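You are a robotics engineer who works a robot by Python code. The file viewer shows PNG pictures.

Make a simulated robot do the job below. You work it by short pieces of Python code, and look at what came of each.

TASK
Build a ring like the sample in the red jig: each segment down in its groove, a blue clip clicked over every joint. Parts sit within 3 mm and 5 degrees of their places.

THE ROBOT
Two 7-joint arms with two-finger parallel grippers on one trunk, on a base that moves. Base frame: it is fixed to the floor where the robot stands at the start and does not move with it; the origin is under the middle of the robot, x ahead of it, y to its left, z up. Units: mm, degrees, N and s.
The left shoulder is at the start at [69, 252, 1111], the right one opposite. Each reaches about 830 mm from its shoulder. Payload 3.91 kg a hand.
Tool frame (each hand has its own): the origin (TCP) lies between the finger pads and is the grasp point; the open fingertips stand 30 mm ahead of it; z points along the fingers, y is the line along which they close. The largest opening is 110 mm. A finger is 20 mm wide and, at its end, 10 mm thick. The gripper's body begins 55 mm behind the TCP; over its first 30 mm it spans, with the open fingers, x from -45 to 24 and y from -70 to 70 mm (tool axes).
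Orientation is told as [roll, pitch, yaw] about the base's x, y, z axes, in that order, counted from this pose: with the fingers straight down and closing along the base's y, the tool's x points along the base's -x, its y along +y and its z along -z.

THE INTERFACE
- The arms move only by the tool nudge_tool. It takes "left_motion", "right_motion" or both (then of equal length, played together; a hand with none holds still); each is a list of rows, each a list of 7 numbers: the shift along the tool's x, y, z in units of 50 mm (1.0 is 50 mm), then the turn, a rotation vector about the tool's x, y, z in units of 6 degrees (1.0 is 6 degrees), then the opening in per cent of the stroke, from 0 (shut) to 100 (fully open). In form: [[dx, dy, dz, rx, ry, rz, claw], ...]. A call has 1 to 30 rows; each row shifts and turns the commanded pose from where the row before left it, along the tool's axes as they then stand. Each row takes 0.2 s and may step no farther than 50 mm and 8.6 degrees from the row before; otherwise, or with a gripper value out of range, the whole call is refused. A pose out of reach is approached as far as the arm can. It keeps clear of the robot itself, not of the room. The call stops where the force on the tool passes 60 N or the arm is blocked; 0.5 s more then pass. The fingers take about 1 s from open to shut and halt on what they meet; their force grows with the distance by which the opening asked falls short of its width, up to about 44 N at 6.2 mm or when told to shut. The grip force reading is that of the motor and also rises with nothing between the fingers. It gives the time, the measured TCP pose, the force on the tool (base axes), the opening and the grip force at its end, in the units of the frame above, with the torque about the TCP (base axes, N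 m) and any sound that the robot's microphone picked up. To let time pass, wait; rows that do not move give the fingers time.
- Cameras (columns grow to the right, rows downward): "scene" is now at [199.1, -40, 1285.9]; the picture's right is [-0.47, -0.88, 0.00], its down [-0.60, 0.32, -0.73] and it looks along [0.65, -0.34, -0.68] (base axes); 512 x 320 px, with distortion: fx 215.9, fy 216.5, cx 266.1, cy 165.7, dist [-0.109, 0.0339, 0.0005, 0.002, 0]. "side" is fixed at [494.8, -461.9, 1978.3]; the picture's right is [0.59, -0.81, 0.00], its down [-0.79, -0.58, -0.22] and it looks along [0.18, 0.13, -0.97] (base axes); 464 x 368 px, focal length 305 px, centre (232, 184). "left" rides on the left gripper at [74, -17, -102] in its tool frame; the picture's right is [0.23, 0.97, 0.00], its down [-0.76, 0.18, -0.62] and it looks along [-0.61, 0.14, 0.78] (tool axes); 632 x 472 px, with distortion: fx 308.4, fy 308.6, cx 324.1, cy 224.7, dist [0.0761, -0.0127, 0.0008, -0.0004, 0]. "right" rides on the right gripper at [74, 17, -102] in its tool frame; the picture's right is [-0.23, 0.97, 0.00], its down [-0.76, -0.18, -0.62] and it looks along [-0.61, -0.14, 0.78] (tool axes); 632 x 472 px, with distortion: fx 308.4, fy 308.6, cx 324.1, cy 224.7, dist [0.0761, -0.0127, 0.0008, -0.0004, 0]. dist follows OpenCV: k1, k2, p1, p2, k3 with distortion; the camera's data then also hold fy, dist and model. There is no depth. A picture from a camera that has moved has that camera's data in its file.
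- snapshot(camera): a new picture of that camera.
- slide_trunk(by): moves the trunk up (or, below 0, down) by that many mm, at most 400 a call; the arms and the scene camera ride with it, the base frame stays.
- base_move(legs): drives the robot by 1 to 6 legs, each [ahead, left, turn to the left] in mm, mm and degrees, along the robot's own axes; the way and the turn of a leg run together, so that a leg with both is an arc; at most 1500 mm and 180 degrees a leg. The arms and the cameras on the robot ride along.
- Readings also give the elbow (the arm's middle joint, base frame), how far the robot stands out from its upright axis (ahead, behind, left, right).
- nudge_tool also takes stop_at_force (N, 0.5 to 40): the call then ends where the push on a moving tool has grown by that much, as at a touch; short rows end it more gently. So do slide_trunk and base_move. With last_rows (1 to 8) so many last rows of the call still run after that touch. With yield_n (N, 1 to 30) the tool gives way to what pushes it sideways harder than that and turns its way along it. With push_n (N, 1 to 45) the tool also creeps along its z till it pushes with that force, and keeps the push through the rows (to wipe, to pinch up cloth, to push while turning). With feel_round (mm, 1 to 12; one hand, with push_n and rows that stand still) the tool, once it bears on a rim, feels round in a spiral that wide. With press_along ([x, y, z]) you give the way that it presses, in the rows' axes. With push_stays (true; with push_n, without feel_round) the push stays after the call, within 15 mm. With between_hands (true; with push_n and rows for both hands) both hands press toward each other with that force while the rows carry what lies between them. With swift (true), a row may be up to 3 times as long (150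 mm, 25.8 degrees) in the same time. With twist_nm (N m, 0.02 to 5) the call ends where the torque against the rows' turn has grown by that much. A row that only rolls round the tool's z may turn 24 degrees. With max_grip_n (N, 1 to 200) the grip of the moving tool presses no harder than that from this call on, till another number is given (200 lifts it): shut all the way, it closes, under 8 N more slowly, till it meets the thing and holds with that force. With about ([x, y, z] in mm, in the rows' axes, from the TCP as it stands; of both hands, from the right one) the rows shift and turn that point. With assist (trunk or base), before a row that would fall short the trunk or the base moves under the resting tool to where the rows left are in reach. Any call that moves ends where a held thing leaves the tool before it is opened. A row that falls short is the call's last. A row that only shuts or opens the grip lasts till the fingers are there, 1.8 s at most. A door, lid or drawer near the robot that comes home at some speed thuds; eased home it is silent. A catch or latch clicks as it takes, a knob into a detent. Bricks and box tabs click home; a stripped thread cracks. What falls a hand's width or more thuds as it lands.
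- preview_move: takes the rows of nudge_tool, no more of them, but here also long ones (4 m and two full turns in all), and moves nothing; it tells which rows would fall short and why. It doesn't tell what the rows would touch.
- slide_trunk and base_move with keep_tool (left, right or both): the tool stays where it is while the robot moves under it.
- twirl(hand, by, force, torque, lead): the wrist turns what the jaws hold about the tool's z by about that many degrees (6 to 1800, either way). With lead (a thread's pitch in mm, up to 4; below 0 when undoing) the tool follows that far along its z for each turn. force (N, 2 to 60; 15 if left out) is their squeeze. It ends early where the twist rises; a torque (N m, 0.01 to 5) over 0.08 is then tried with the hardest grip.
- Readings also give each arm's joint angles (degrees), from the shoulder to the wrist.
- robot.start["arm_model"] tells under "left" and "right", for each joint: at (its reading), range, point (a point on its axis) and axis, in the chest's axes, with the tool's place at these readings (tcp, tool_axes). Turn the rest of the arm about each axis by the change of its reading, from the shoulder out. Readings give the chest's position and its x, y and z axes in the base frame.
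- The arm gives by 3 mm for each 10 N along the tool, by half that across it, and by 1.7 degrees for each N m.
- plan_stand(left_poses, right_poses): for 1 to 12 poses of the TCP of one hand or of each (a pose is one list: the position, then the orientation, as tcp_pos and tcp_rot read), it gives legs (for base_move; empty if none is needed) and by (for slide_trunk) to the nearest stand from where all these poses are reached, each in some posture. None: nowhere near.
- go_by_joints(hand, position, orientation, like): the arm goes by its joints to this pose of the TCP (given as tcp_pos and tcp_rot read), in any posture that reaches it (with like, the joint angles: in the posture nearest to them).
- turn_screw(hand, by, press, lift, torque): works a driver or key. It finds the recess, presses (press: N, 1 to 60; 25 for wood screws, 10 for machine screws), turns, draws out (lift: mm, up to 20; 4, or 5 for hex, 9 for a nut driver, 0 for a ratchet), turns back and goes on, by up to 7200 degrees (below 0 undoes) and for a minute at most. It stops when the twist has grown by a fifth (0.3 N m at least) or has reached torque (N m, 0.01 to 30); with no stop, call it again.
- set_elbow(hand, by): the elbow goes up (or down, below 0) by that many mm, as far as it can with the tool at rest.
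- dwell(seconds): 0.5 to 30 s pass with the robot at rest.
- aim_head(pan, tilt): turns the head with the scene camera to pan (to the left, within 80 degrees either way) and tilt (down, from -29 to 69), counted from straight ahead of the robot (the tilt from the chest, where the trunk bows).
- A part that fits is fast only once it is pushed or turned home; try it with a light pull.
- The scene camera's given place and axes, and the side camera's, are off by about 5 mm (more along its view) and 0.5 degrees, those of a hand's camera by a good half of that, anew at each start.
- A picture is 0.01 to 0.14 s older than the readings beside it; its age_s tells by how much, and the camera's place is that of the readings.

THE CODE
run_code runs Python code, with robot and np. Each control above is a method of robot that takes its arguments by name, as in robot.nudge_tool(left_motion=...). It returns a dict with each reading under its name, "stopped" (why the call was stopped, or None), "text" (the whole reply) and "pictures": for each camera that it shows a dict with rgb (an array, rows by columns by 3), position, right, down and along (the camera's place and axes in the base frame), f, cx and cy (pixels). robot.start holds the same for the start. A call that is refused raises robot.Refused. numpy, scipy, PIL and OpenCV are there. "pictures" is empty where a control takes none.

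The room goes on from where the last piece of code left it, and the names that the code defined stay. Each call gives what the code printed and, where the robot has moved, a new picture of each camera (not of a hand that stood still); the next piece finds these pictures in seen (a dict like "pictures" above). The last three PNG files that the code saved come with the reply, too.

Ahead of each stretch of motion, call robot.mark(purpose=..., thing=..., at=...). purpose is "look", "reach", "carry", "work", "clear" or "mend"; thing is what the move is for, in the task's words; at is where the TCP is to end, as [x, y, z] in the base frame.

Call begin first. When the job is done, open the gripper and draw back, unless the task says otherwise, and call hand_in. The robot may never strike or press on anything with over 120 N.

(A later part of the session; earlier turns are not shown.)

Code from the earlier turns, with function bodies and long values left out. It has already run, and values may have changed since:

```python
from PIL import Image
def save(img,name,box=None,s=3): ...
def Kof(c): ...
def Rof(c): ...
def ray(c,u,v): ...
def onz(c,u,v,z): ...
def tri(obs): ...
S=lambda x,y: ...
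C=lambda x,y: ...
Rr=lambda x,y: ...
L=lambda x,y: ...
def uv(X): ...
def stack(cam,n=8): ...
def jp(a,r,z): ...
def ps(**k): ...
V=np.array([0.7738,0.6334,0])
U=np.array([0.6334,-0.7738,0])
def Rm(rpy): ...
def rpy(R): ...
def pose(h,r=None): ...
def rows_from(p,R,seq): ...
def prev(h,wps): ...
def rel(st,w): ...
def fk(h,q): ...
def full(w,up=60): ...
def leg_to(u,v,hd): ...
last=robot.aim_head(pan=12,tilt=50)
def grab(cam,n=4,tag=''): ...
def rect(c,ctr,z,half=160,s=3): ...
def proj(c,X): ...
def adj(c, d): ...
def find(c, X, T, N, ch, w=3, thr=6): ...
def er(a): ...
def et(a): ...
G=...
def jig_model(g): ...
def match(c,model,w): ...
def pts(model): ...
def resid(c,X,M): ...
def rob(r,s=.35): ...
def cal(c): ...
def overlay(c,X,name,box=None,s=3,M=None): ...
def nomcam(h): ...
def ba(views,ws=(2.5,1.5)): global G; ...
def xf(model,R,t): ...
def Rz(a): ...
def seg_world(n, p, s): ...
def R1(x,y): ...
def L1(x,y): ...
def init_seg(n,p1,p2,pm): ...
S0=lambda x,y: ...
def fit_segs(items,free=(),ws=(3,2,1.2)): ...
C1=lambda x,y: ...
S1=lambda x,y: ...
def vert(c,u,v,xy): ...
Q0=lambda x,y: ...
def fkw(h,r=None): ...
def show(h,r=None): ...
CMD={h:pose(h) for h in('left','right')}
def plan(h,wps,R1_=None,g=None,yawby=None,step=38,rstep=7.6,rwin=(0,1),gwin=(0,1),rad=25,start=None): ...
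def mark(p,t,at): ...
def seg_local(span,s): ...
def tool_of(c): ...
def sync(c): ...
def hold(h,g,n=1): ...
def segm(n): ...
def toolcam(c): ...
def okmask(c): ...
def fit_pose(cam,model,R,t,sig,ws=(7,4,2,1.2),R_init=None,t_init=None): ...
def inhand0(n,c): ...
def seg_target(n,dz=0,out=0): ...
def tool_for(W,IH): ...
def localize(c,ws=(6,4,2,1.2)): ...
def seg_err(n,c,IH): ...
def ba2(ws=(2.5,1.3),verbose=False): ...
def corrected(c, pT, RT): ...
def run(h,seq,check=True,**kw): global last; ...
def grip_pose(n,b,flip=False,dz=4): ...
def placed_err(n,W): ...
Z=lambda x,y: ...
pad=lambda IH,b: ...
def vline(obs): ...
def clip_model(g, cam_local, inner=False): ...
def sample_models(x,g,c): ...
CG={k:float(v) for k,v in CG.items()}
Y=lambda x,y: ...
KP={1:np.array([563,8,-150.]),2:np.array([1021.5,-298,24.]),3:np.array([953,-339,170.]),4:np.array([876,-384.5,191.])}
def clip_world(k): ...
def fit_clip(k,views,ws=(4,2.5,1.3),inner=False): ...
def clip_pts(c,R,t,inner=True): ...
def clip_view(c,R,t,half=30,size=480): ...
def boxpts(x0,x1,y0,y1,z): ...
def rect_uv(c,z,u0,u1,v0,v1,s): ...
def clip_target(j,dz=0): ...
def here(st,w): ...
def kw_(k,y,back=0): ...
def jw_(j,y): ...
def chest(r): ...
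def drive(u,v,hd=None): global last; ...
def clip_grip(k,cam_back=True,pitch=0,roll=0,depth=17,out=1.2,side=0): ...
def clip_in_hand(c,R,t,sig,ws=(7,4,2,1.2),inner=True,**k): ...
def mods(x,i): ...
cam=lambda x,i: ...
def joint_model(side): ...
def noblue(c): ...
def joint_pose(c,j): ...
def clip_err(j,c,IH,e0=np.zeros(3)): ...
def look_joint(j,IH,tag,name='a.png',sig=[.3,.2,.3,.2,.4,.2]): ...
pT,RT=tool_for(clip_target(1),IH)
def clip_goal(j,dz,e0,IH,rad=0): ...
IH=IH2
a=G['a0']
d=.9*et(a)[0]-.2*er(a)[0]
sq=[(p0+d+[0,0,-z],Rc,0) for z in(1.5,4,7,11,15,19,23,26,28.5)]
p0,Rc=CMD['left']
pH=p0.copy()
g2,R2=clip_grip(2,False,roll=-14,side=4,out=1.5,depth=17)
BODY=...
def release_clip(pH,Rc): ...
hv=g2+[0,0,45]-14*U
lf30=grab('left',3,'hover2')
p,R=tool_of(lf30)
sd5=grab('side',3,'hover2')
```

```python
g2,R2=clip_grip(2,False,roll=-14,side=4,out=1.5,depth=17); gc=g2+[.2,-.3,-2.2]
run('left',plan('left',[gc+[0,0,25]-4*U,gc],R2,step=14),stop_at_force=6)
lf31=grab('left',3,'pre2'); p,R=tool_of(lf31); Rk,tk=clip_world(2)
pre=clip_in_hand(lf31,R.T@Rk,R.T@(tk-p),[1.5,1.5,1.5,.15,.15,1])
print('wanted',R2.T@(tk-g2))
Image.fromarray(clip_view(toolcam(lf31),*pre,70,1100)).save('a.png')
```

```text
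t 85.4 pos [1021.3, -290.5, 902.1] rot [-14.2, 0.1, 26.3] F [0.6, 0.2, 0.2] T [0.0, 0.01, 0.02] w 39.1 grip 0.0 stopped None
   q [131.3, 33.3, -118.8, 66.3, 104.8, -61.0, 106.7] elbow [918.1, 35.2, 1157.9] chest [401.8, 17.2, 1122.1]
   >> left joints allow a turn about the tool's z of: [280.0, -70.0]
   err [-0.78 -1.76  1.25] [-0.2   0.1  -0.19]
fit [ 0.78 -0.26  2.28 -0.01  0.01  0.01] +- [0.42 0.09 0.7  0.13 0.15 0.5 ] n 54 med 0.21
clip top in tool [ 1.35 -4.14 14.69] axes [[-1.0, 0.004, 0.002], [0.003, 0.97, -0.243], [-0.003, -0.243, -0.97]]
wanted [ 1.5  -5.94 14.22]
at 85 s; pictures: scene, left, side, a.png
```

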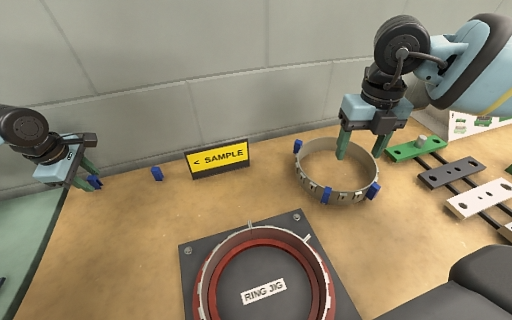

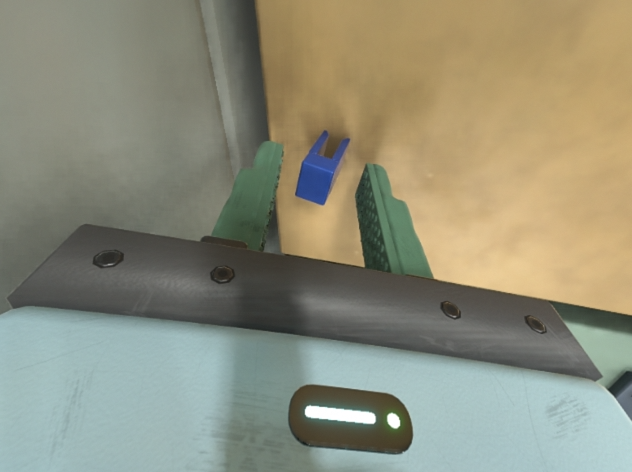

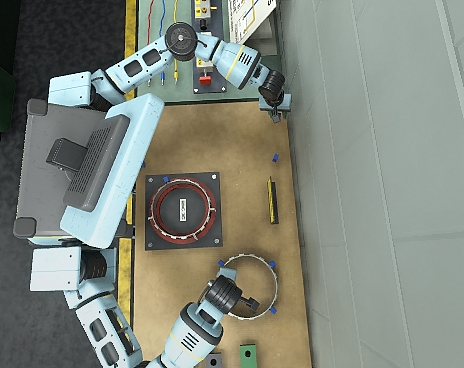

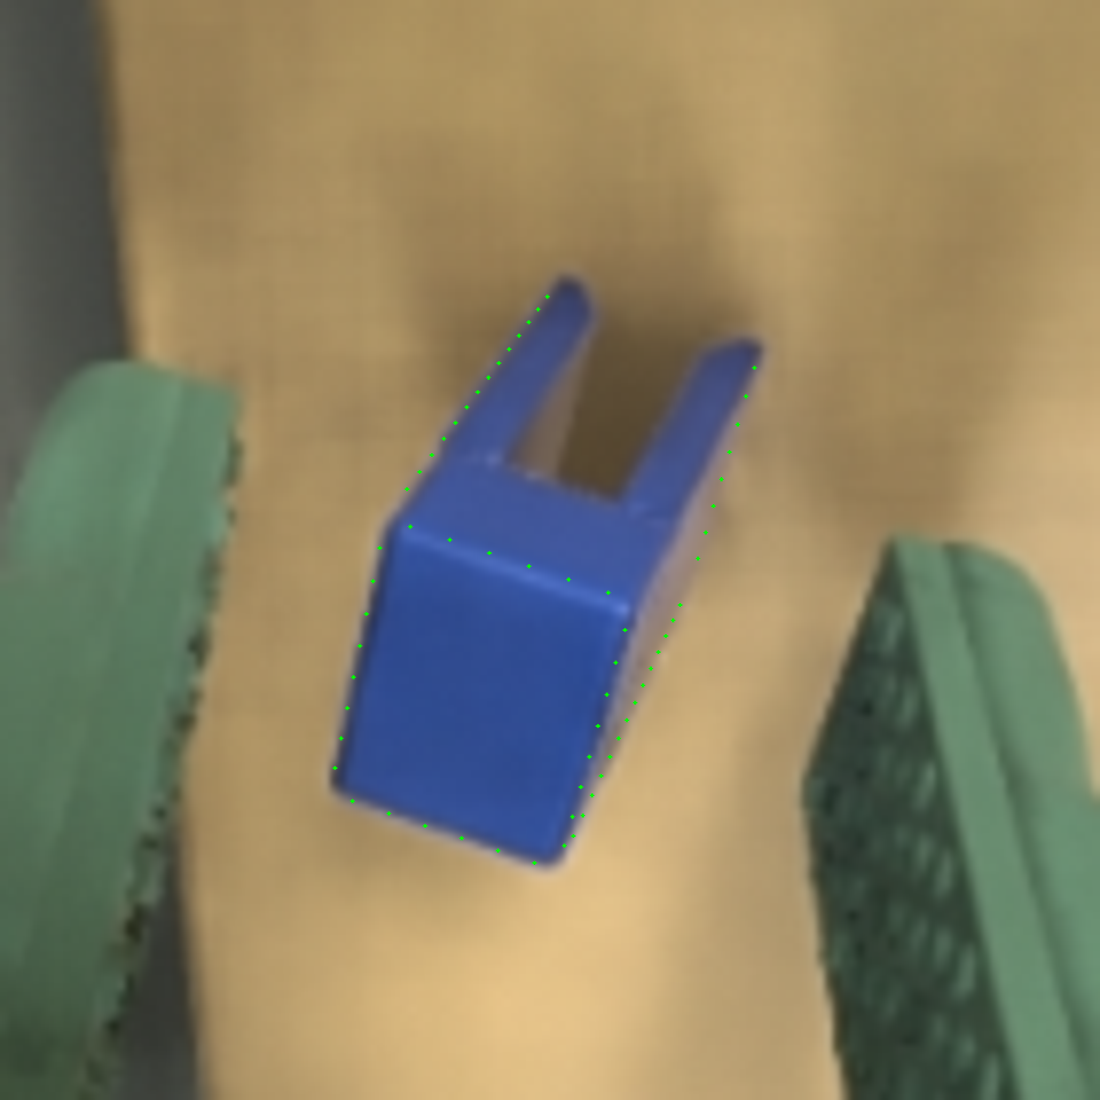

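```python
p0,Rc=CMD['left']; p1=p0+Rc@[0,1.2,1.]
run('left',[(p1,Rc,28),(p1,Rc,22),(p1,Rc,17),(p1,Rc,0)])
lf32=grab('left',3,'grip2')
_cm=clip_model
def clip_model2(g,cl,inner=False):
    out=_cm(g,cl,inner); sx=np.sign(cl[0])
    X=np.array([[sx*g['L']/2,s*y,-g['H']+.3] for s in(-1,1) for y in(5.9,6.1,6.3,6.5)]); n=len(X)
    return out+[(X,np.tile([0,1.,0],(n,1)),np.tile([0,0,1.],(n,1)),(-.5,-.5,1))]
def clip_in_hand(c,R,t,sig,ws=(7,4,2,1.2),inner=True,**k):
    tc=toolcam(c); m=clip_model2(CG,R.T@(tc['position']-t),inner); R2,t2=fit_pose(tc,m,R,t,sig,ws,**k)
    print('clip top in tool',t2,'bottom',t2-41.5*R2[:,2],'axes',R2.round(3).tolist()); return R2,t2
chk=clip_in_hand(lf31,*pre,[1,1,.5,.15,3,1],ws=(2,1.2))
IH=clip_in_hand(lf32,np.diag([-1.,1,-1]),np.array([1.35,0,13.]),[1,.3,.8,.3,3,.4])
Image.fromarray(clip_view(toolcam(lf32),*IH,70,1100)).save('a.png')
```

```text
t 86.6 pos [1022.3, -288.8, 902.3] rot [-14.2, 0.1, 26.3] F [-0.6, -0.5, -0.4] T [-0.03, -0.01, -0.01] w 14.0 grip 43.7 stopped None
   q [131.1, 33.5, -118.8, 66.6, 104.6, -60.9, 106.8] elbow [916.8, 38.8, 1156.7] chest [401.8, 17.2, 1122.1]
   >> left_mean force: [0.14, 0.24, 0.3]
   >> right_mean force: [0.09, -0.14, -0.28]
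   >> left joints allow a turn about the tool's z of: [280.0, -70.0]
   err [ 0.64 -0.88  2.71] [-0.2   0.1  -0.19]
fit [-0.1  -0.02  0.19 -0.01  0.    0.17] +- [0.25 0.09 0.4  0.13 0.27 0.47] n 62 med 0.21
clip top in tool [ 1.25 -4.15 14.88] bottom [ 1.13  5.95 55.13] axes [[-1.0, 0.001, 0.003], [0.001, 0.97, -0.244], [-0.003, -0.244, -0.97]]
fit [-0.28  0.01 -0.52  0.08  0.09 -0.1 ] +- [0.33 0.18 0.56 0.26 0.27 0.37] n 32 med 0.15
clip top in tool [ 1.07  0.01 12.48] bottom [ 1.14 -0.05 53.98] axes [[-1.0, 0.002, -0.002], [0.002, 1.0, 0.001], [0.002, 0.001, -1.0]]
at 87 s; pictures: scene, left, side, a.png
```

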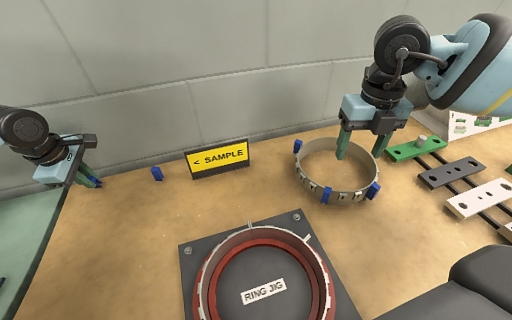

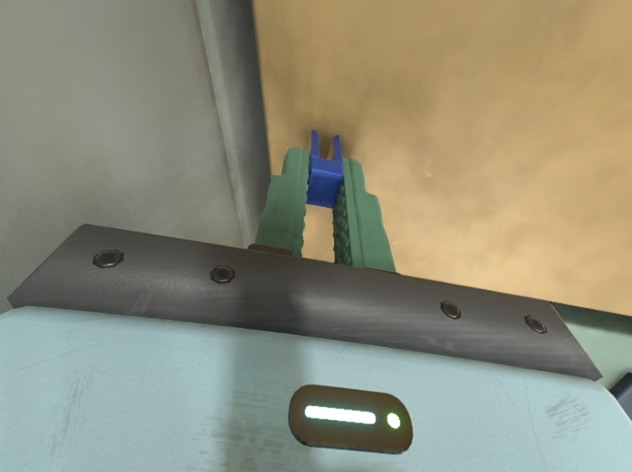

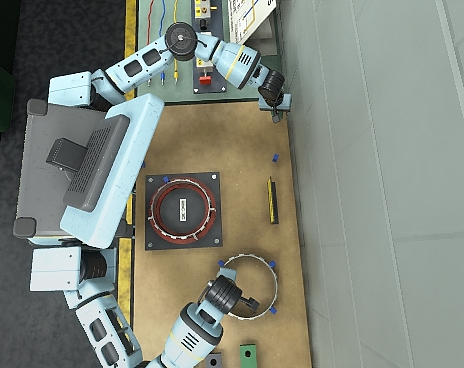

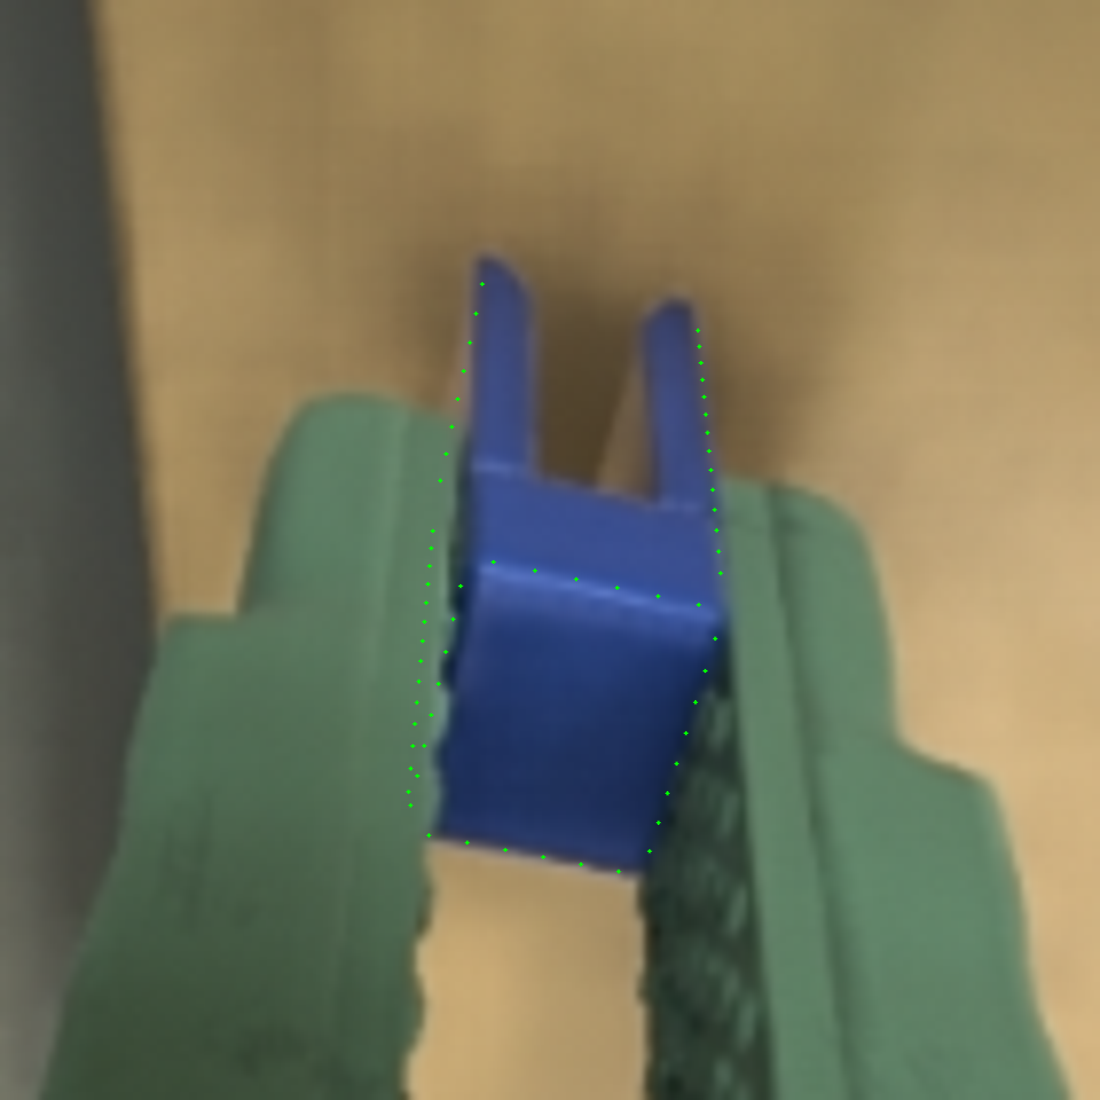

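```python
pT,RT=tool_for(clip_target(4),IH); print(pT,rpy(RT))
mark('carry','blue clip',pT)
p0=CMD['left'][0]
up=p0-25*U;up[2]=980; ov=pT.copy();ov[2]=1000
run('left',plan('left',[up,ov,pT+[0,.5,35]],RT,step=36,rwin=(.2,.85),rad=35))
lf33,IH2,e0=look_joint(4,IH,'overJ4')
```

```text
[ 579.9  -317.99  934.98] [  0.08  -0.09 -55.71]
t 90.7 pos [579.7, -317.3, 969.8] rot [-0.1, -0.3, -55.7] F [-0.2, 0.4, -0.5] T [0.01, -0.02, -0.01] w 14.3 grip 44.2 stopped None
   q [140.8, 0.6, -104.9, 93.7, 111.4, -74.8, 82.6] elbow [786.8, -93.6, 1230.2] chest [402.0, 17.3, 1122.5]
   >> left joints allow a turn about the tool's z of: [250.0, -100.0]
   err [-0.2   0.19 -0.18] [-0.18 -0.21  0.01]
fit [ 0.13 -0.04 -0.03  0.07  0.09 -0.02] +- [0.16 0.12 0.25 0.18 0.23 0.2 ] n 33 med 0.21
clip top in tool [ 1.2  -0.03 12.45] bottom [ 1.33 -0.14 53.95] axes [[-1.0, 0.002, -0.003], [0.002, 1.0, 0.003], [0.003, 0.003, -1.0]]
loc [ 0.03 -1.4  -0.64  0.06  0.2  -0.08] 131 0.09
fit [-0.74  0.51  0.06 -0.02  0.03  0.53] +- [0.12 0.15 0.37 0.15 0.15 0.12] n 91 med 0.07
fit [-0.14  0.63  0.01 -0.    0.    0.3 ] +- [0.16 0.11 0.37 0.15 0.15 0.13] n 94 med 0.08
ears (rad,tan,up) [array([-0.84, -0.32,  0.06]), array([-0.6 ,  0.24,  0.01])]
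clip top err (rad,tan,up) [ 0.4   1.18 35.78] bottom [ 0.49  0.91 35.78] rot [-0.37 -0.13  0.09]
at 91 s; pictures: scene, left, side, a.png
```

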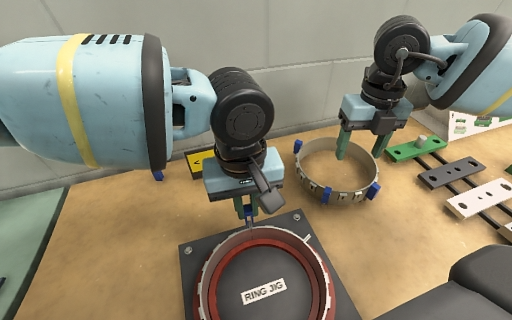

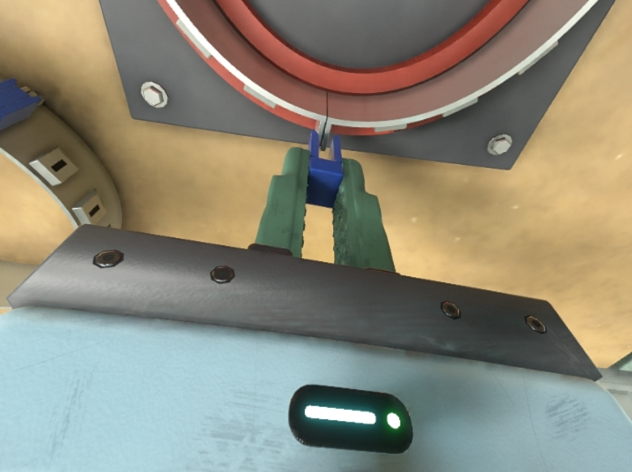

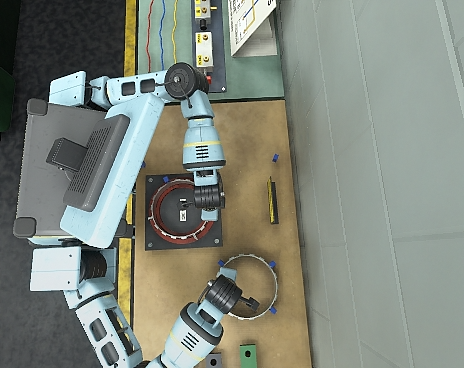

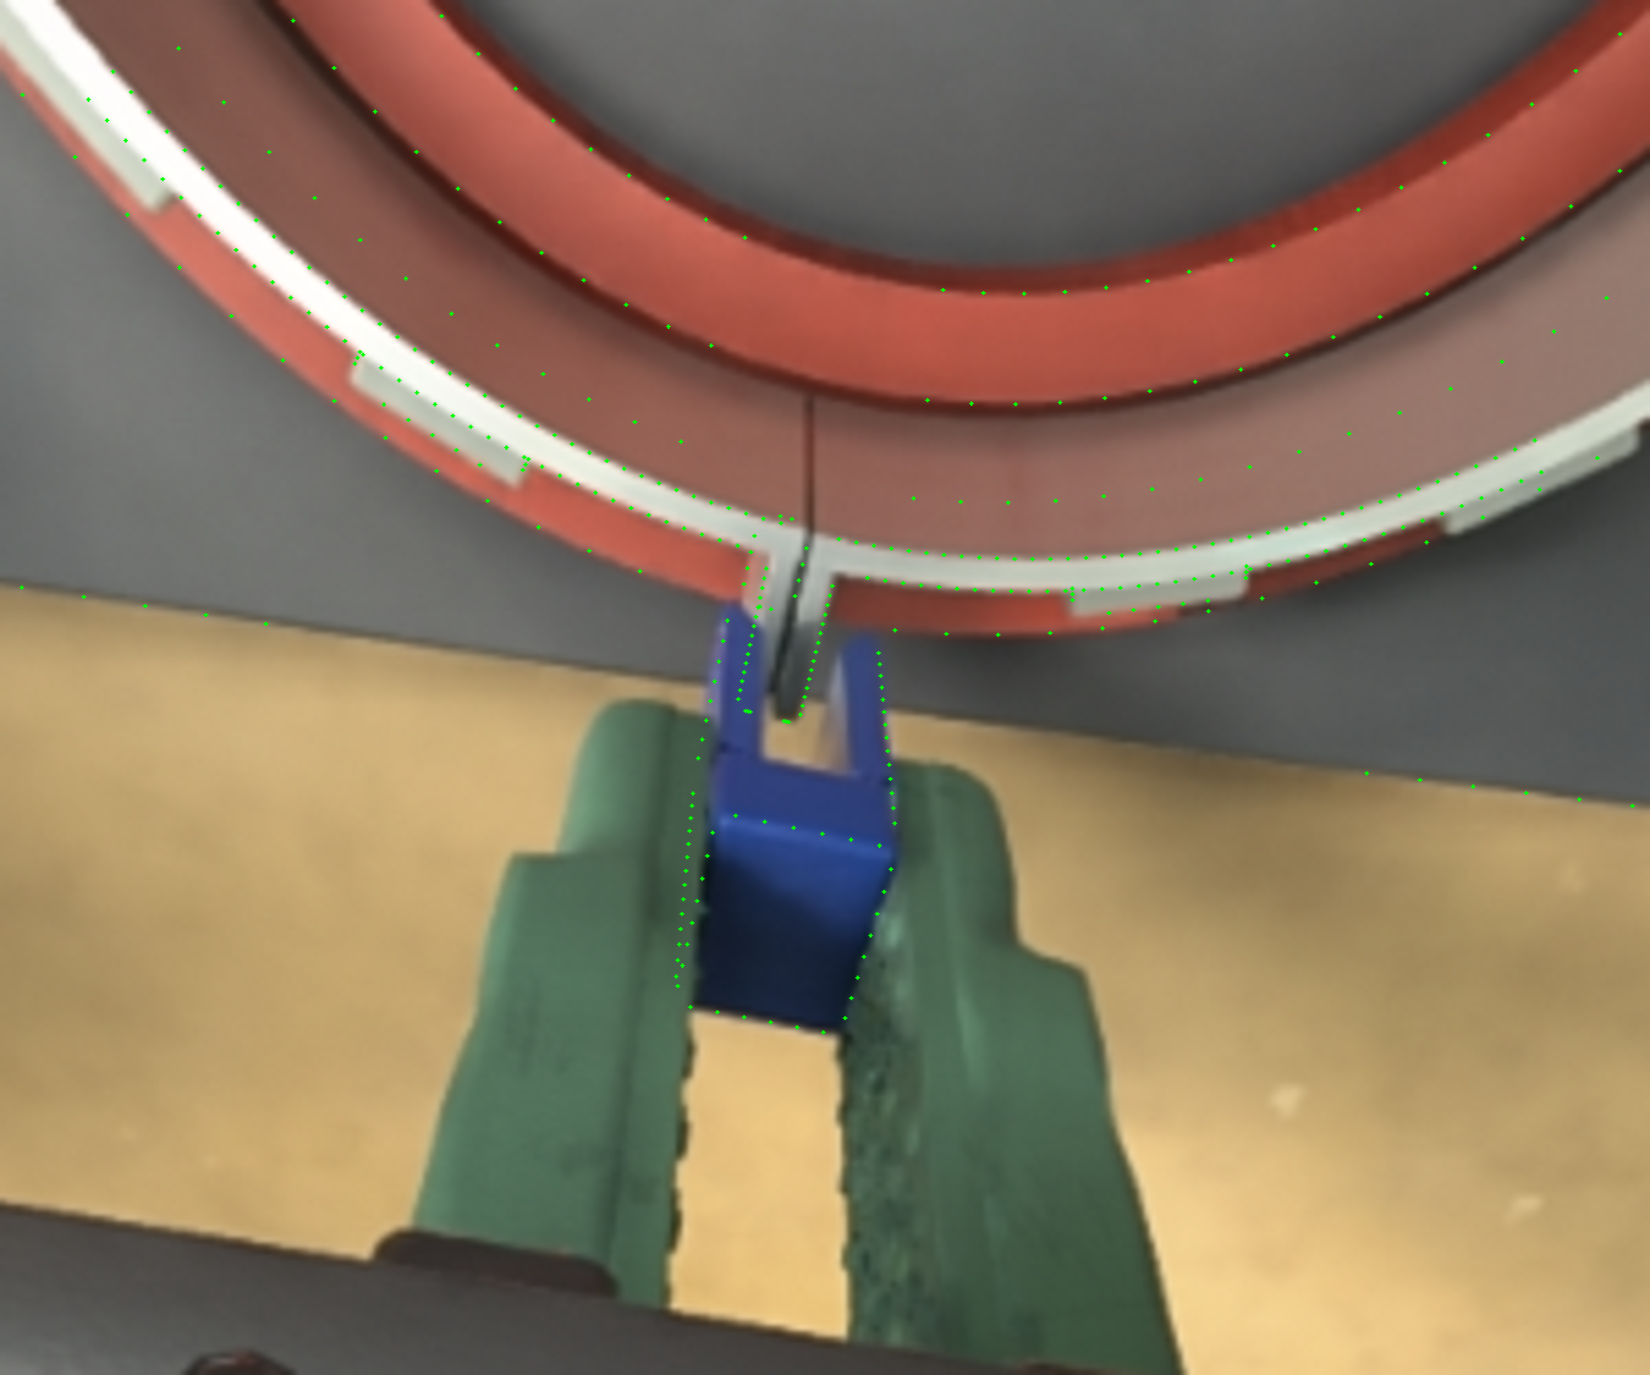

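```python
def insert_clip(j,c,IH,e0,rad=.2):
    pc,Rc=corrected(c,*clip_goal(j,.2,e0,IH,rad)); p0=CMD['left'][0]; print(pc-p0)
    mark('work','blue clip',pc); z0=p0[2]-pc[2]
    zs=[z0-1.5,(z0-1.5+27)/2,27,24,20,16,12,8,4.5,2,0]
    run('left',[(pc+[0,0,z],Rc,0) for z in zs],stop_at_force=10)
insert_clip(4,lf33,IH,e0)
lf34,IH2,e0=look_joint(4,IH,'inJ4')
```

```text
[ -1.22  -0.5  -35.59]
t 93.2 pos [578.4, -317.9, 935.6] rot [0.6, 0.0, -55.9] F [2.4, 1.4, 0.3] T [0.09, -0.07, 0.02] w 14.3 grip 44.4 stopped None
   q [137.5, -0.9, -107.2, 93.1, 108.5, -73.1, 83.6] elbow [782.4, -106.7, 1209.3] chest [402.0, 17.4, 1122.5]
   >> left joints allow a turn about the tool's z of: [250.0, -100.0]
   err [-0.28  0.09  1.21] [ 0.21 -0.13 -0.12]
fit [ 0.05  0.02 -0.01  0.01 -0.04 -0.  ] +- [0.17 0.19 0.26 0.2  0.37 0.2 ] n 13 med 0.08
clip top in tool [ 1.13  0.03 12.47] bottom [ 1.16 -0.04 53.97] axes [[-1.0, 0.002, -0.001], [0.002, 1.0, 0.002], [0.001, 0.002, -1.0]]
loc [ 0.24 -1.37  0.38  0.    0.19 -0.09] 114 0.11
fit [-0.83  0.14  0.05 -0.02  0.02  0.32] +- [0.16 0.19 0.38 0.15 0.15 0.14] n 85 med 0.06
fit [-0.61  0.16 -0.12 -0.01  0.   -0.01] +- [0.3  0.15 0.38 0.15 0.15 0.16] n 82 med 0.07
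ears (rad,tan,up) [array([-0.58, -0.6 ,  0.05]), array([-0.48, -0.42, -0.12])]
clip top err (rad,tan,up) [ 0.02 -0.76  1.57] bottom [ 0.01 -0.37  1.57] rot [0.54 0.01 0.06]
at 93 s; pictures: scene, left, side, a.png
```

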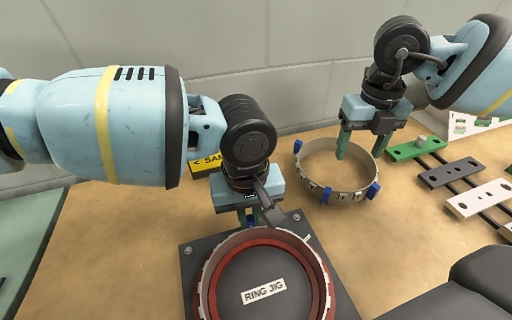

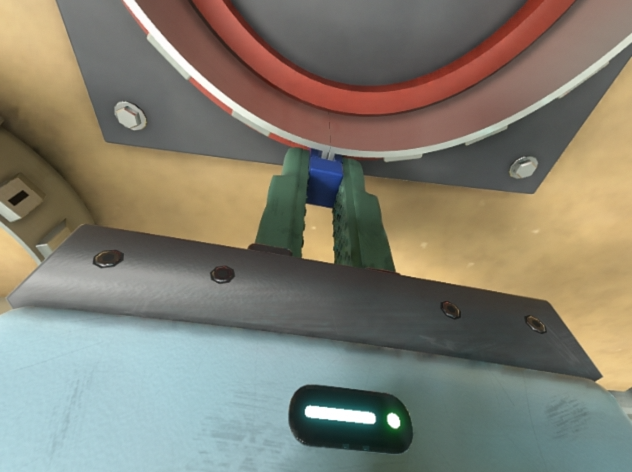

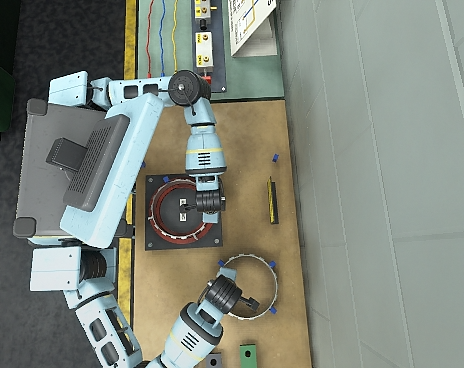

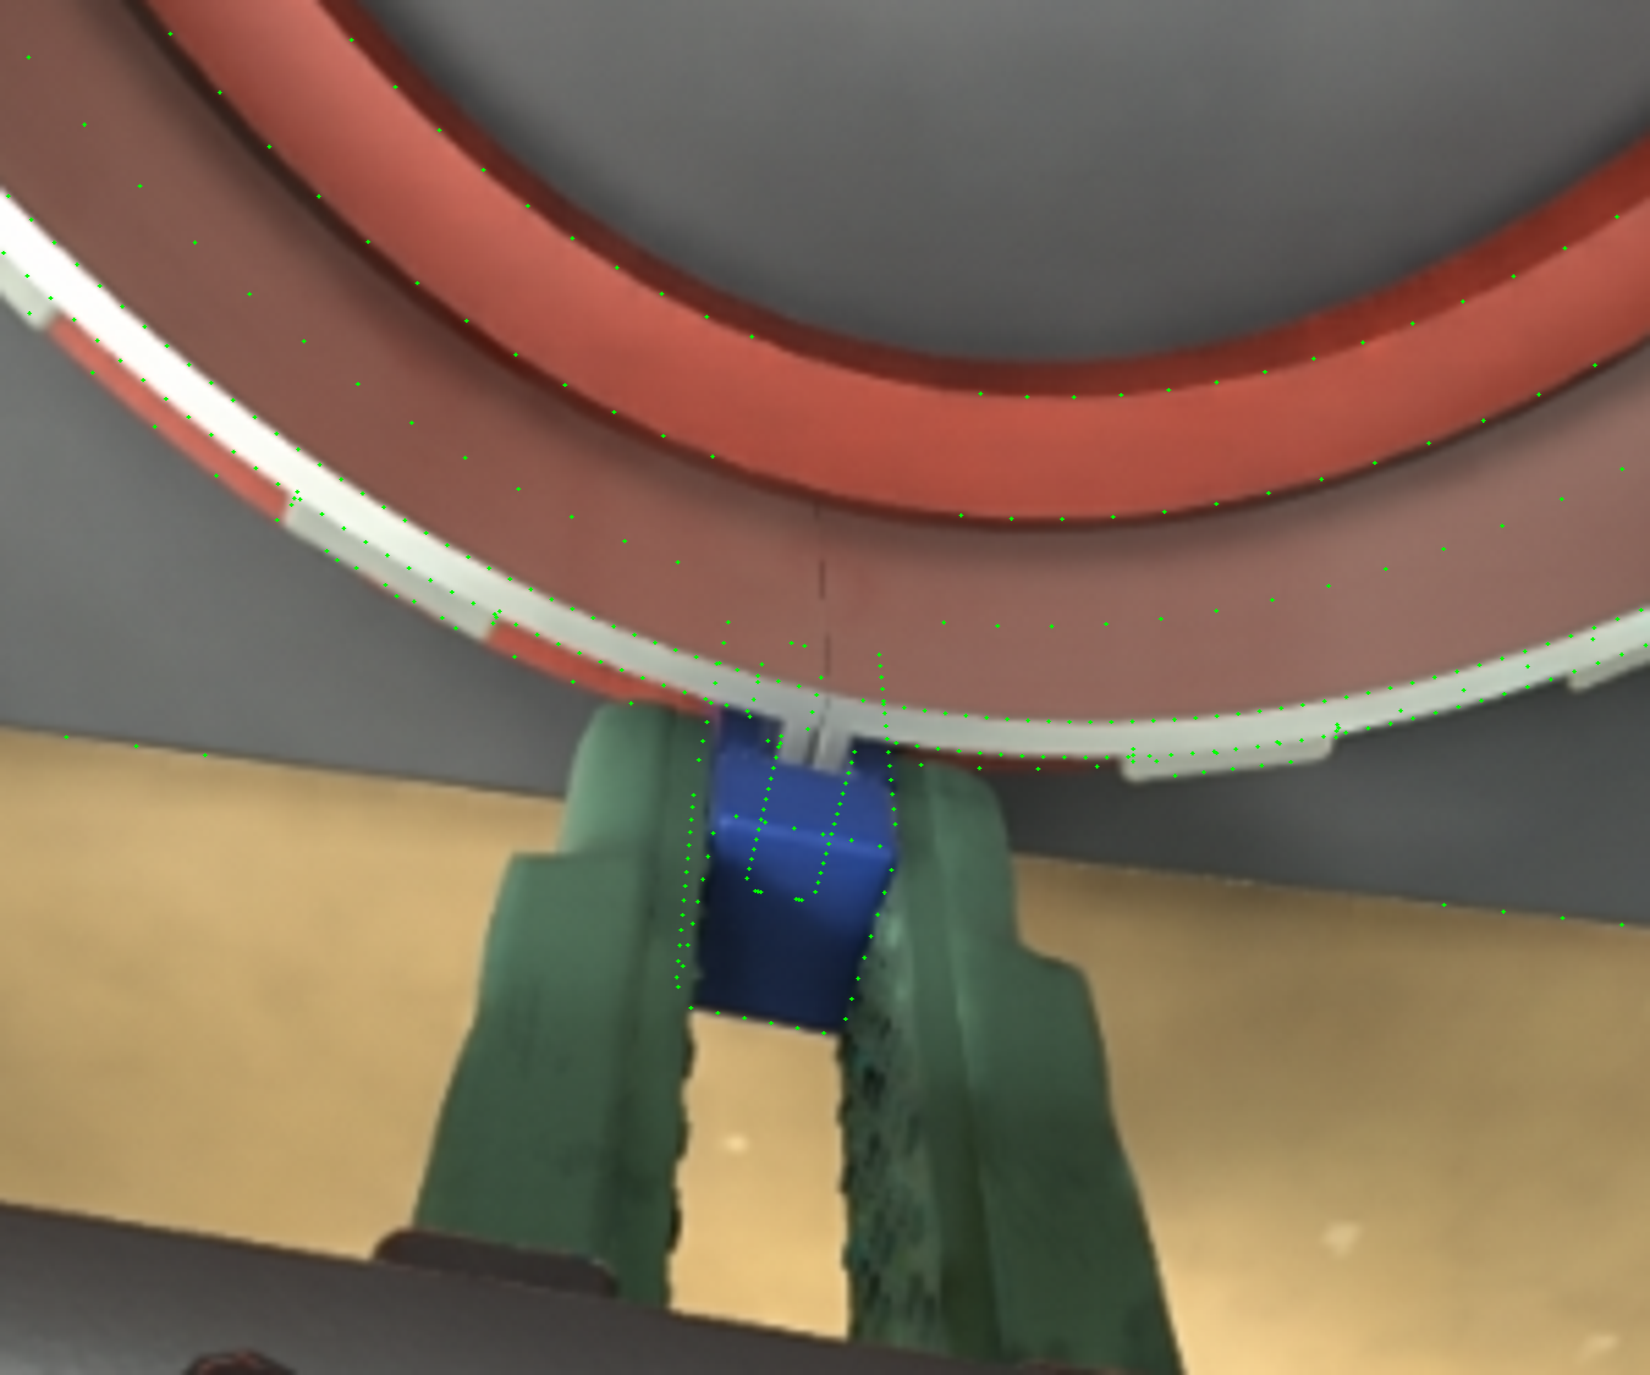

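```python
p0,Rc=CMD['left']; pH=p0+.6*et(G['a0']+240)[0]+[0,0,-1.3]; Rc=Rm(rpy(Rc)*[.3,1,1])
run('left',[(pH,Rc,0)]+[(pH+[0,0,-3.2],Rc,0)]*3)
lf35,IH2,e0=look_joint(4,IH,'pressJ4')
```

```text
t 94.1 pos [579.4, -318.5, 933.3] rot [0.3, 0.0, -55.9] F [2.9, -0.9, 6.9] T [0.07, -0.06, -0.04] w 14.3 grip 44.5 stopped None
   q [137.1, -0.7, -107.3, 93.3, 108.1, -72.6, 83.6] elbow [786.5, -104.3, 1207.5] chest [401.9, 17.5, 1122.6]
   >> left_mean force: [2.78, -0.6, 6.01]
   >> right_mean force: [-0.09, 0.1, -0.01]
   >> left joints allow a turn about the tool's z of: [250.0, -100.0]
   >> heard: snap
   err [ 0.22 -0.85  3.41] [ 0.18 -0.13 -0.12]
fit [ 0.02  0.01 -0.02 -0.01 -0.05  0.  ] +- [0.16 0.15 0.25 0.2  0.37 0.2 ] n 13 med 0.06
clip top in tool [ 1.09  0.02 12.46] bottom [ 1.12 -0.03 53.96] axes [[-1.0, 0.002, -0.001], [0.002, 1.0, 0.001], [0.001, 0.001, -1.0]]
loc [ 0.08 -0.37 -1.03 -0.03  0.13 -0.15] 117 0.13
fit [-0.97  0.01  0.06 -0.02  0.02  0.25] +- [0.13 0.2  0.38 0.15 0.15 0.13] n 84 med 0.06
fit [-0.73  0.13 -0.16 -0.    0.   -0.11] +- [0.29 0.15 0.38 0.15 0.15 0.16] n 80 med 0.09
ears (rad,tan,up) [array([-0.56, -0.79,  0.06]), array([-0.52, -0.53, -0.16])]
clip top err (rad,tan,up) [ 0.59 -0.25 -1.07] bottom [ 0.54 -0.06 -1.07] rot [0.26 0.07 0.01]
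at 94 s; pictures: scene, side, a.png
```

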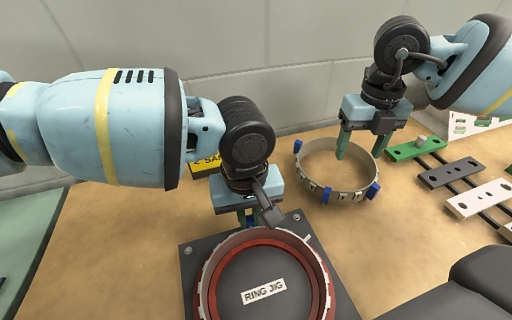

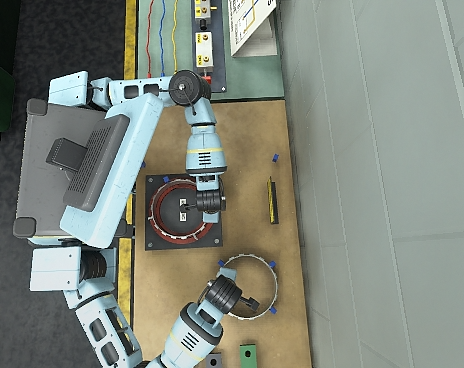

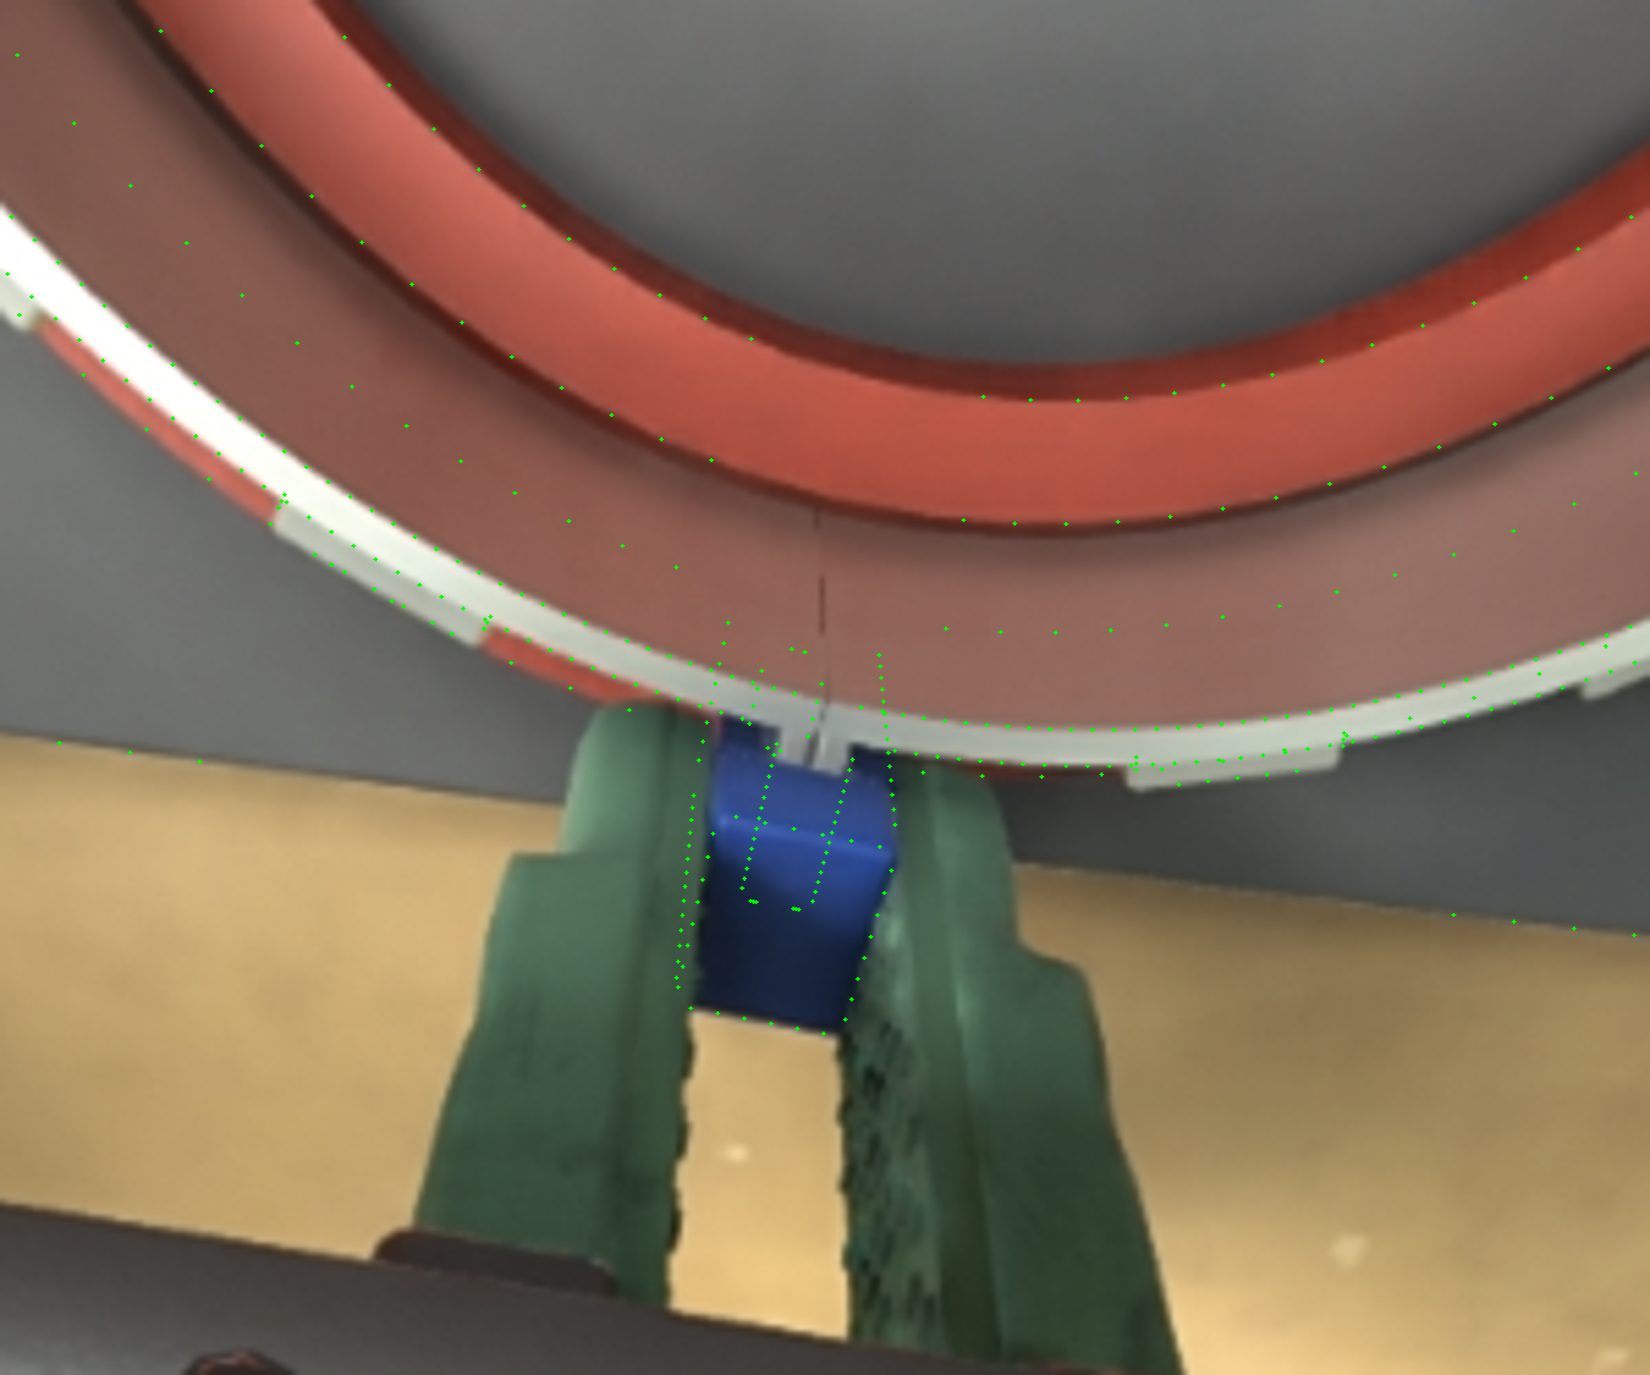

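```python
pH=pH+[0,0,-1]
run('left',[(pH,Rc,0)]+[(pH+[0,0,2.2],Rc,0)]*3)
fz=last['left_mean force'][2]; assert fz<-1.5,fz
release_clip(pH,Rc)
g4,R4=clip_grip(4,True,roll=4,side=-1,out=1.5,depth=17); print(g4,rpy(R4),((BODY@R4.T+g4)@U).max())
mark('reach','blue clip',g4)
hv=g4+[0,0,42]-6*U
run('left',plan('left',[pH+[0,0,62]+15*U+15*V,hv-40*U+[0,0,45],hv],R4,g=34,rwin=(.05,.85),rad=50))
lf36=grab('left',3,'hover4'); print(KP[4]); fit_clip(4,[lf36],ws=(6,4,2,1.3),inner=True)
p,R=tool_of(lf36); print(p-CMD['left'][0],fkw('left')[0]-CMD['left'][0])
Image.fromarray(clip_view(cal(lf36),*clip_world(4),50,900)).save('a.png')
```

```text
t 95.0 pos [578.6, -318.1, 933.1] rot [0.2, 0.0, -55.9] F [2.7, -2.2, -3.1] T [-0.11, -0.07, -0.03] w 14.3 grip 43.5 stopped None
   q [137.2, -0.5, -107.1, 93.6, 108.0, -72.6, 83.7] elbow [785.3, -102.9, 1209.7] chest [402.1, 16.9, 1122.4]
   >> left_mean force: [2.43, -1.74, -3.48]
   >> right_mean force: [0.35, -0.13, -0.08]
   >> left joints allow a turn about the tool's z of: [250.0, -100.0]
   err [-0.58 -0.45 -1.19] [ 0.08 -0.13 -0.12]
t 96.9 pos [578.4, -318.2, 970.7] rot [0.1, 0.0, -55.8] F [0.7, -0.6, -0.6] T [0.0, -0.02, 0.01] w 27.4 grip 0.1 stopped None
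   q [140.5, 0.2, -104.4, 93.0, 111.5, -75.8, 82.5] elbow [785.2, -99.5, 1225.8] chest [401.7, 17.3, 1122.3]
   >> left joints allow a turn about the tool's z of: [250.0, -100.0]
   err [-0.78 -0.55  0.61] [-0.02 -0.13 -0.02]
[ 876.02 -382.69  903.64] [-4.   0.  16.8] 916.5139059470773
t 100.0 pos [873.3, -378.1, 948.5] rot [-4.2, 0.1, 16.9] F [0.1, 0.8, 0.3] T [-0.01, 0.03, 0.01] w 33.1 grip 0.0 stopped None
   q [133.5, 12.6, -116.2, 58.5, 113.4, -74.9, 108.3] elbow [850.3, -59.5, 1187.0] chest [401.9, 18.5, 1122.9]
   >> left joints allow a turn about the tool's z of: [280.0, -70.0]
   err [ 1.08 -0.06  2.86] [-0.2  0.1  0.1]
[ 878.18 -384.65  196.8 ]
clip 4 [ 878.63 -383.57  196.87] [853.33 436.94 890.69] +- [0.12 0.08 0.62] [56]
[1.4  1.2  3.97] [0.77 1.58 2.98]
at 100 s; pictures: scene, left, side, a.png
```

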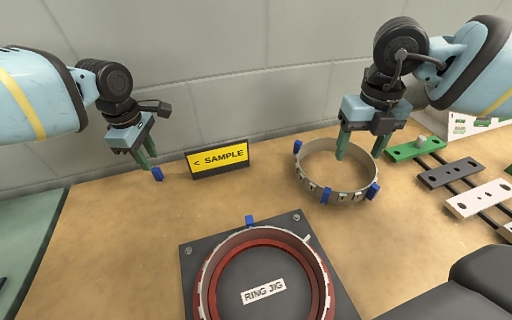

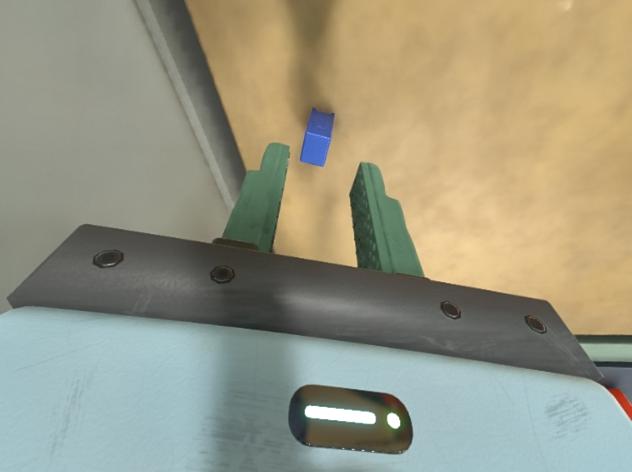

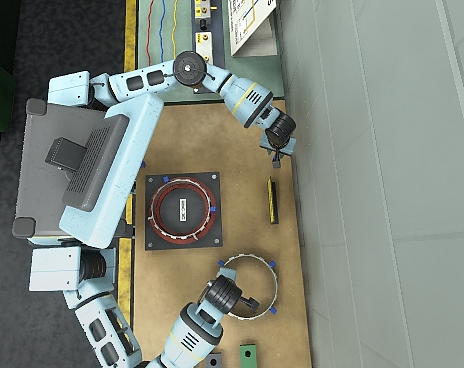

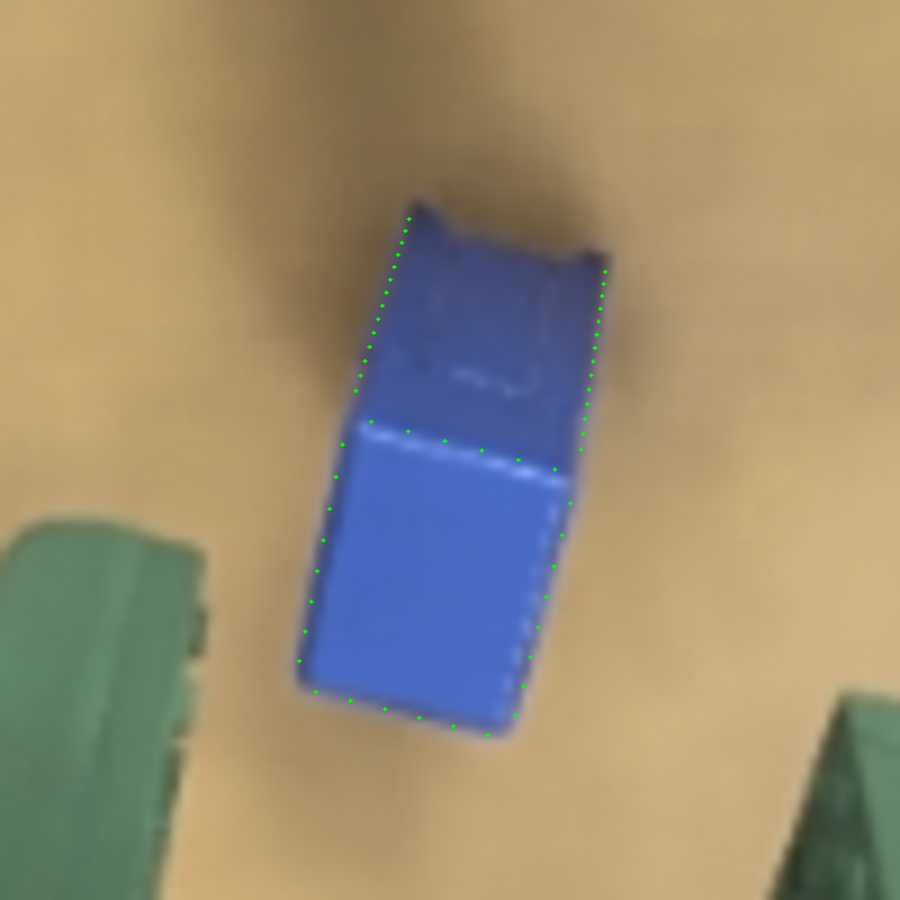

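```python
g4,R4=clip_grip(4,True,roll=4,side=-1,out=1.5,depth=17); gc=g4+[-.8,-.4,-2]
run('left',plan('left',[gc+[0,0,22]-1.5*U,gc],R4,step=16))
lf37=grab('left',3,'pre4'); p,R=tool_of(lf37); Rk,tk=clip_world(4)
pre=clip_in_hand(lf37,R.T@Rk,R.T@(tk-p),[1.5,1.5,1.5,.15,.15,1])
want=R4.T@(tk-g4); d=pre[1]-want; print('off',d); assert np.abs(d).max()<4
p0,Rc=CMD['left']; p1=p0+Rc@(d*.7*(np.abs(d)>.7))
run('left',[(p1,Rc,24),(p1,Rc,18),(p1,Rc,0)])
lf38=grab('left',3,'grip4')
IH=clip_in_hand(lf38,np.diag([1.,-1,-1]),(pre[1]-Rc.T@(p1-p0))*[1,0,1]-[0,0,.4],[1,.3,.8,.3,3,.4])
Image.fromarray(clip_view(toolcam(lf38),*IH,70,900)).save('a.png')
```

```text
t 101.1 pos [876.4, -381.6, 905.3] rot [-4.3, 0.1, 16.8] F [0.7, -0.4, 0.5] T [-0.06, -0.03, 0.01] w 33.1 grip 0.0 stopped None
   q [129.9, 11.1, -118.6, 56.2, 113.2, -70.8, 107.3] elbow [843.5, -70.2, 1160.9] chest [401.1, 17.9, 1121.9]
   >> left joints allow a turn about the tool's z of: [280.0, -70.0]
   err [0.73 0.41 3.66] [-0.3   0.1  -0.07]
fit [ 0.93  0.09  0.39  0.02 -0.03  0.04] +- [0.3  0.09 0.54 0.13 0.13 0.44] n 64 med 0.13
clip top in tool [-1.5  -1.44 14.26] bottom [-1.57  1.68 55.65] axes [[1.0, -0.001, 0.002], [-0.001, -0.997, -0.075], [0.002, 0.075, -0.997]]
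off [-0.    0.15  1.17]
t 102.1 pos [875.3, -381.9, 903.0] rot [-4.3, 0.1, 16.8] F [0.7, 1.2, 0.6] T [-0.02, 0.02, 0.03] w 14.3 grip 44.3 stopped None
   q [129.8, 11.1, -118.6, 56.3, 113.1, -70.7, 107.5] elbow [845.4, -68.4, 1162.7] chest [401.2, 18.1, 1121.9]
   >> left_mean force: [-0.06, 0.03, 0.38]
   >> right_mean force: [0.09, -0.2, 0.09]
   >> left joints allow a turn about the tool's z of: [280.0, -70.0]
   err [-0.39  0.17  2.18] [-0.3   0.1  -0.07]
fit [-0.88 -0.16  0.17 -0.02 -0.12 -0.07] +- [0.34 0.15 0.54 0.23 0.27 0.36] n 33 med 0.09
clip top in tool [-2.38 -0.16 13.22] bottom [-2.47 -0.15 54.72] axes [[1.0, -0.001, 0.002], [-0.001, -1.0, -0.0], [0.002, 0.0, -1.0]]
at 102 s; pictures: scene, left, side, a.png
```

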